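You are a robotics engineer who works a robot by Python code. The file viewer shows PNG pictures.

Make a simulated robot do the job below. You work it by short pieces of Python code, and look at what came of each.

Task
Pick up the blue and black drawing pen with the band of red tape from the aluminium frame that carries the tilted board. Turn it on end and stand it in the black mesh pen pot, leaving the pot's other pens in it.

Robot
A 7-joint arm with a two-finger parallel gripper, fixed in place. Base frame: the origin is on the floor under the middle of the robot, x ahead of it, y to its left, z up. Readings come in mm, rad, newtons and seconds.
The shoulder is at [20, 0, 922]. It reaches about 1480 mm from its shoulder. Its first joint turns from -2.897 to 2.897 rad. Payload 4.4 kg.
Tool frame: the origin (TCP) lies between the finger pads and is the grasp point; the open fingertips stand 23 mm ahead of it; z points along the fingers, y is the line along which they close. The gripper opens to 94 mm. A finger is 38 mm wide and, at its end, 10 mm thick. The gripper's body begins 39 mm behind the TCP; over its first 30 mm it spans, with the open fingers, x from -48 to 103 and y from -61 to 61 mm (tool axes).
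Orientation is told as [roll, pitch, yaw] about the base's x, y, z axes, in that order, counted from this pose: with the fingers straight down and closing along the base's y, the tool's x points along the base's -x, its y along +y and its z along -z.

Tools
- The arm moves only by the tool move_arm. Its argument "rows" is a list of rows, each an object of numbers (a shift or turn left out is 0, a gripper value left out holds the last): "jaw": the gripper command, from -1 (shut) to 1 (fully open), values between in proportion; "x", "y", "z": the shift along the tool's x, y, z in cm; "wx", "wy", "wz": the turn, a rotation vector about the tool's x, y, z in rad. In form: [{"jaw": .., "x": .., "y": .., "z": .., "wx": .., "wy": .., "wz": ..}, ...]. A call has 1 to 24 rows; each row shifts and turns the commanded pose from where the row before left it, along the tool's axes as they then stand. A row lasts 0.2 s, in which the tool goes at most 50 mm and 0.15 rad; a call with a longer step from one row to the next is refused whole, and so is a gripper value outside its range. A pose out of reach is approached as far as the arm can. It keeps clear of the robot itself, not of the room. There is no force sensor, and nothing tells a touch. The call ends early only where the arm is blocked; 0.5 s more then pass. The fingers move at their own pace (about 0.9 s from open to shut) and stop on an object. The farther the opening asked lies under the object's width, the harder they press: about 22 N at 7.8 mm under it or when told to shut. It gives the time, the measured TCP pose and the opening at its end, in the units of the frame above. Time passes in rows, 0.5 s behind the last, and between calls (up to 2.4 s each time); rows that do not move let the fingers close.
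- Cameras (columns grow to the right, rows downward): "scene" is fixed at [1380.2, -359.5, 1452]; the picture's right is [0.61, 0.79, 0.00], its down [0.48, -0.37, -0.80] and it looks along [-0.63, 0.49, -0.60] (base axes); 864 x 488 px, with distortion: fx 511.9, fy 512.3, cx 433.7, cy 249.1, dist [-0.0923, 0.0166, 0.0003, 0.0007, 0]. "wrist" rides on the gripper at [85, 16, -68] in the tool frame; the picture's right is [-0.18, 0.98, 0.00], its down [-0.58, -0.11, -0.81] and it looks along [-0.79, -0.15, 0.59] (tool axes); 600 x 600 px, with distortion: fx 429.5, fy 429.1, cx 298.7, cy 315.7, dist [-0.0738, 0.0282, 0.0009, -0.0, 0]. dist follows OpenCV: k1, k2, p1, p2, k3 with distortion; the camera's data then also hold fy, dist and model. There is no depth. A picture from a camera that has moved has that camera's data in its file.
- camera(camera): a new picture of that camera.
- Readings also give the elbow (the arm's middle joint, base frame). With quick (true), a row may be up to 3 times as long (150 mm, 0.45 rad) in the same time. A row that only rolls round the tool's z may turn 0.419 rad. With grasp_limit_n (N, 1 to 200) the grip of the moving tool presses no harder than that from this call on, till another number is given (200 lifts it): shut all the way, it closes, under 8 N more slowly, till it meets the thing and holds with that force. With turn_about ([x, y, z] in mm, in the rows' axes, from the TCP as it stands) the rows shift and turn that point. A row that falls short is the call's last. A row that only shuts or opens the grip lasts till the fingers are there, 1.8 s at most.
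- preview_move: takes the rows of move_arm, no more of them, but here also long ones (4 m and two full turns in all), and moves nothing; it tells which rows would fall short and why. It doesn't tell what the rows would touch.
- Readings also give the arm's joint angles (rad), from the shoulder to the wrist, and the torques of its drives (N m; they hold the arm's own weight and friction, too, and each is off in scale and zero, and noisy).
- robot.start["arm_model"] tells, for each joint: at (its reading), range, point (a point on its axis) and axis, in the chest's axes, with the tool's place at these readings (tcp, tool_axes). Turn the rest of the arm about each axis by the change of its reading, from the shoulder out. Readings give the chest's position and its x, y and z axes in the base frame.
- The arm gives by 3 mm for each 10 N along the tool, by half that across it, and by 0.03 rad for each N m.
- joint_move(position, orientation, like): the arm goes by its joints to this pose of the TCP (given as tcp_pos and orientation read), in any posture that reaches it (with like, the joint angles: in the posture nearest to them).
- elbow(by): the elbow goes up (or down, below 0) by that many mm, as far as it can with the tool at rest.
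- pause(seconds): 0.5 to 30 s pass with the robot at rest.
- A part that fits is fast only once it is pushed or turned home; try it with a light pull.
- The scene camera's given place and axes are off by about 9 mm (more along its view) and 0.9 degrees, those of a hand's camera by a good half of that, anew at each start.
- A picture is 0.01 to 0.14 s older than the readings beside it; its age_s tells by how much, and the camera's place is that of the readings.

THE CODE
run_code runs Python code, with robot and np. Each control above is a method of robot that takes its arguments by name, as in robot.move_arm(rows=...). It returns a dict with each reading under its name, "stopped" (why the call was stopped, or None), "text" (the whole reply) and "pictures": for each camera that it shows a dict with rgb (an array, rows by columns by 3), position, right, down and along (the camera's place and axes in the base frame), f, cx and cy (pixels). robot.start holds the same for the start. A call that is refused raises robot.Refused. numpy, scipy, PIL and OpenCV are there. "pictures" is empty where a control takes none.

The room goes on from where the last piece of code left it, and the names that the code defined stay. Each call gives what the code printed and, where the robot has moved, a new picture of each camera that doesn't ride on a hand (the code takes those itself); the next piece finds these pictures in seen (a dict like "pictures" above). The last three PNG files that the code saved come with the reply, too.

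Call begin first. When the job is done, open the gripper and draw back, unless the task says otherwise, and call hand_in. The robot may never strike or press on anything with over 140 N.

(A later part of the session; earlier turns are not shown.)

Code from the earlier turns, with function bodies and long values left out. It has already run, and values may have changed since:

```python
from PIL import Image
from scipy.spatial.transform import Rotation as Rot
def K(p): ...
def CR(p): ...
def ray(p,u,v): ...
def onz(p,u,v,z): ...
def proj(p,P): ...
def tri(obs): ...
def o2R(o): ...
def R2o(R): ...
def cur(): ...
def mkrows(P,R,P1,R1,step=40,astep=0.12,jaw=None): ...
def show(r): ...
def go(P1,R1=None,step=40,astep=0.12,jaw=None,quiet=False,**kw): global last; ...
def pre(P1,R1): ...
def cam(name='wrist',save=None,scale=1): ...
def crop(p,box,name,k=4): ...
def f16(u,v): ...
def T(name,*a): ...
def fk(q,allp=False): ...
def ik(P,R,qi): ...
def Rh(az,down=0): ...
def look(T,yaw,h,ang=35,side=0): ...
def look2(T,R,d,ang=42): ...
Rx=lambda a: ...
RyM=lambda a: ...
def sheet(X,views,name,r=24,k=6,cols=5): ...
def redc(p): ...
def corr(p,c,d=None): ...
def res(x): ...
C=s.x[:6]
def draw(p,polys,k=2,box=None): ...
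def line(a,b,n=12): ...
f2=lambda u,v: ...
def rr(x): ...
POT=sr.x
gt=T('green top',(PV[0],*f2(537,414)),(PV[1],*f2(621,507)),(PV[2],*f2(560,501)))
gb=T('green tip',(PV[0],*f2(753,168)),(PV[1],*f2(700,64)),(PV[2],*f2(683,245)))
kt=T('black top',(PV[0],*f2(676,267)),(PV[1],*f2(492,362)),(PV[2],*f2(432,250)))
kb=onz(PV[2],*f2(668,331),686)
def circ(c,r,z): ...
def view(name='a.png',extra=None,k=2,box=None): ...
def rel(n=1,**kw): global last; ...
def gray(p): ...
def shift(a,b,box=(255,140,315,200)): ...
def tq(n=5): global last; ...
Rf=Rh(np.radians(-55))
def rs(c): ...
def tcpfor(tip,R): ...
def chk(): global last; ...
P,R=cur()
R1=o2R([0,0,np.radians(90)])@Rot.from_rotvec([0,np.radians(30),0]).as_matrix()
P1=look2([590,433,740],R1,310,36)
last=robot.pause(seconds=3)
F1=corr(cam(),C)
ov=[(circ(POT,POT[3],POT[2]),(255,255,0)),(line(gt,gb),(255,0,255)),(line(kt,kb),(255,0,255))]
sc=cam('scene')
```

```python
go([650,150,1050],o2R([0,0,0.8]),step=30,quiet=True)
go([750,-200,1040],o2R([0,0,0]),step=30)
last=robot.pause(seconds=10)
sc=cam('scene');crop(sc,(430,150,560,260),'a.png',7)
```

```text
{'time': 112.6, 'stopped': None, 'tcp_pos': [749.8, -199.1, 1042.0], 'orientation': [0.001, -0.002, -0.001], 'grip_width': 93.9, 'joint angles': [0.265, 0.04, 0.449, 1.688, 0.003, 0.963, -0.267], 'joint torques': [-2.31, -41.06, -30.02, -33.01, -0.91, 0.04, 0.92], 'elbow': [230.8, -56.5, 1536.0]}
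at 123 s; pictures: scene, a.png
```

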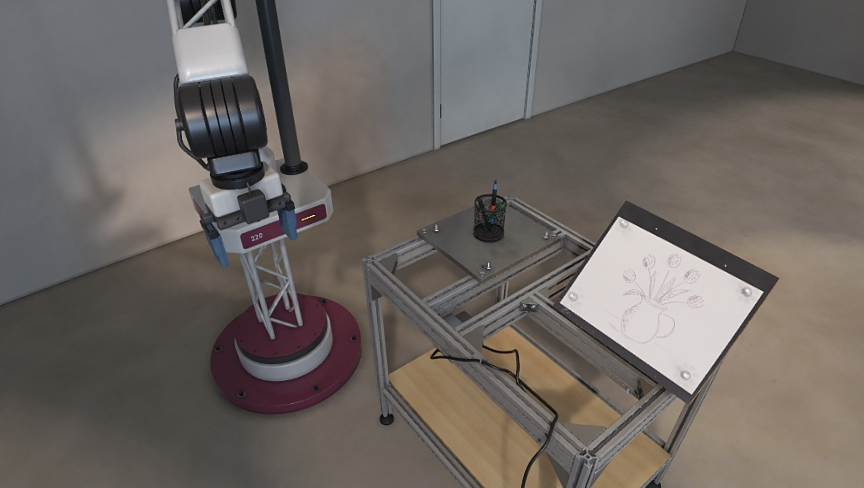

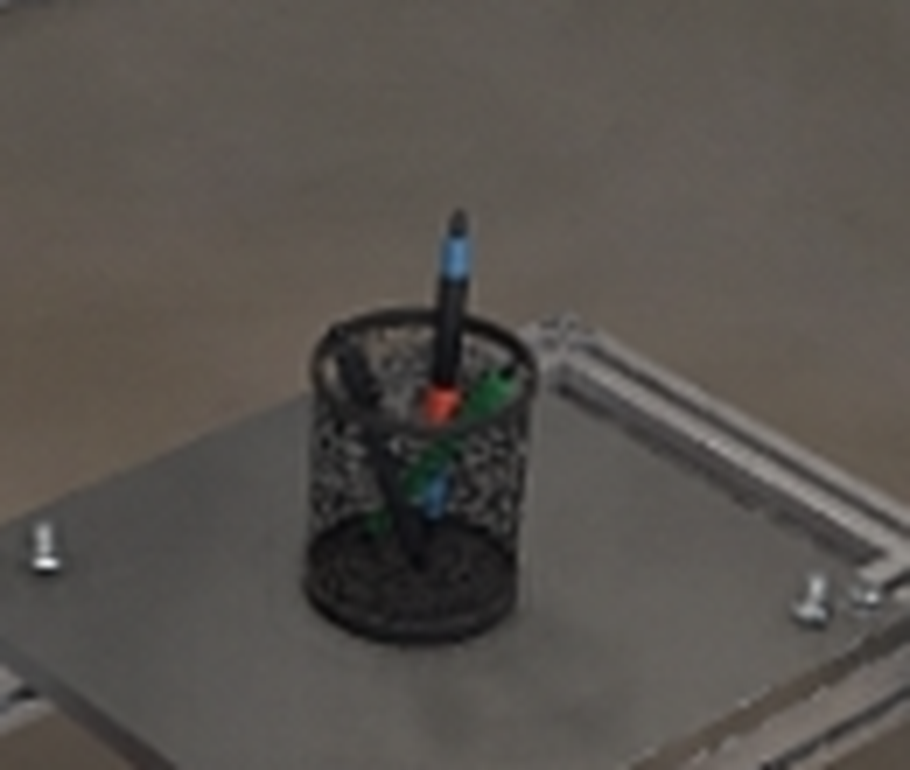

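Request:
hand_in()

```text
Handed in.
```

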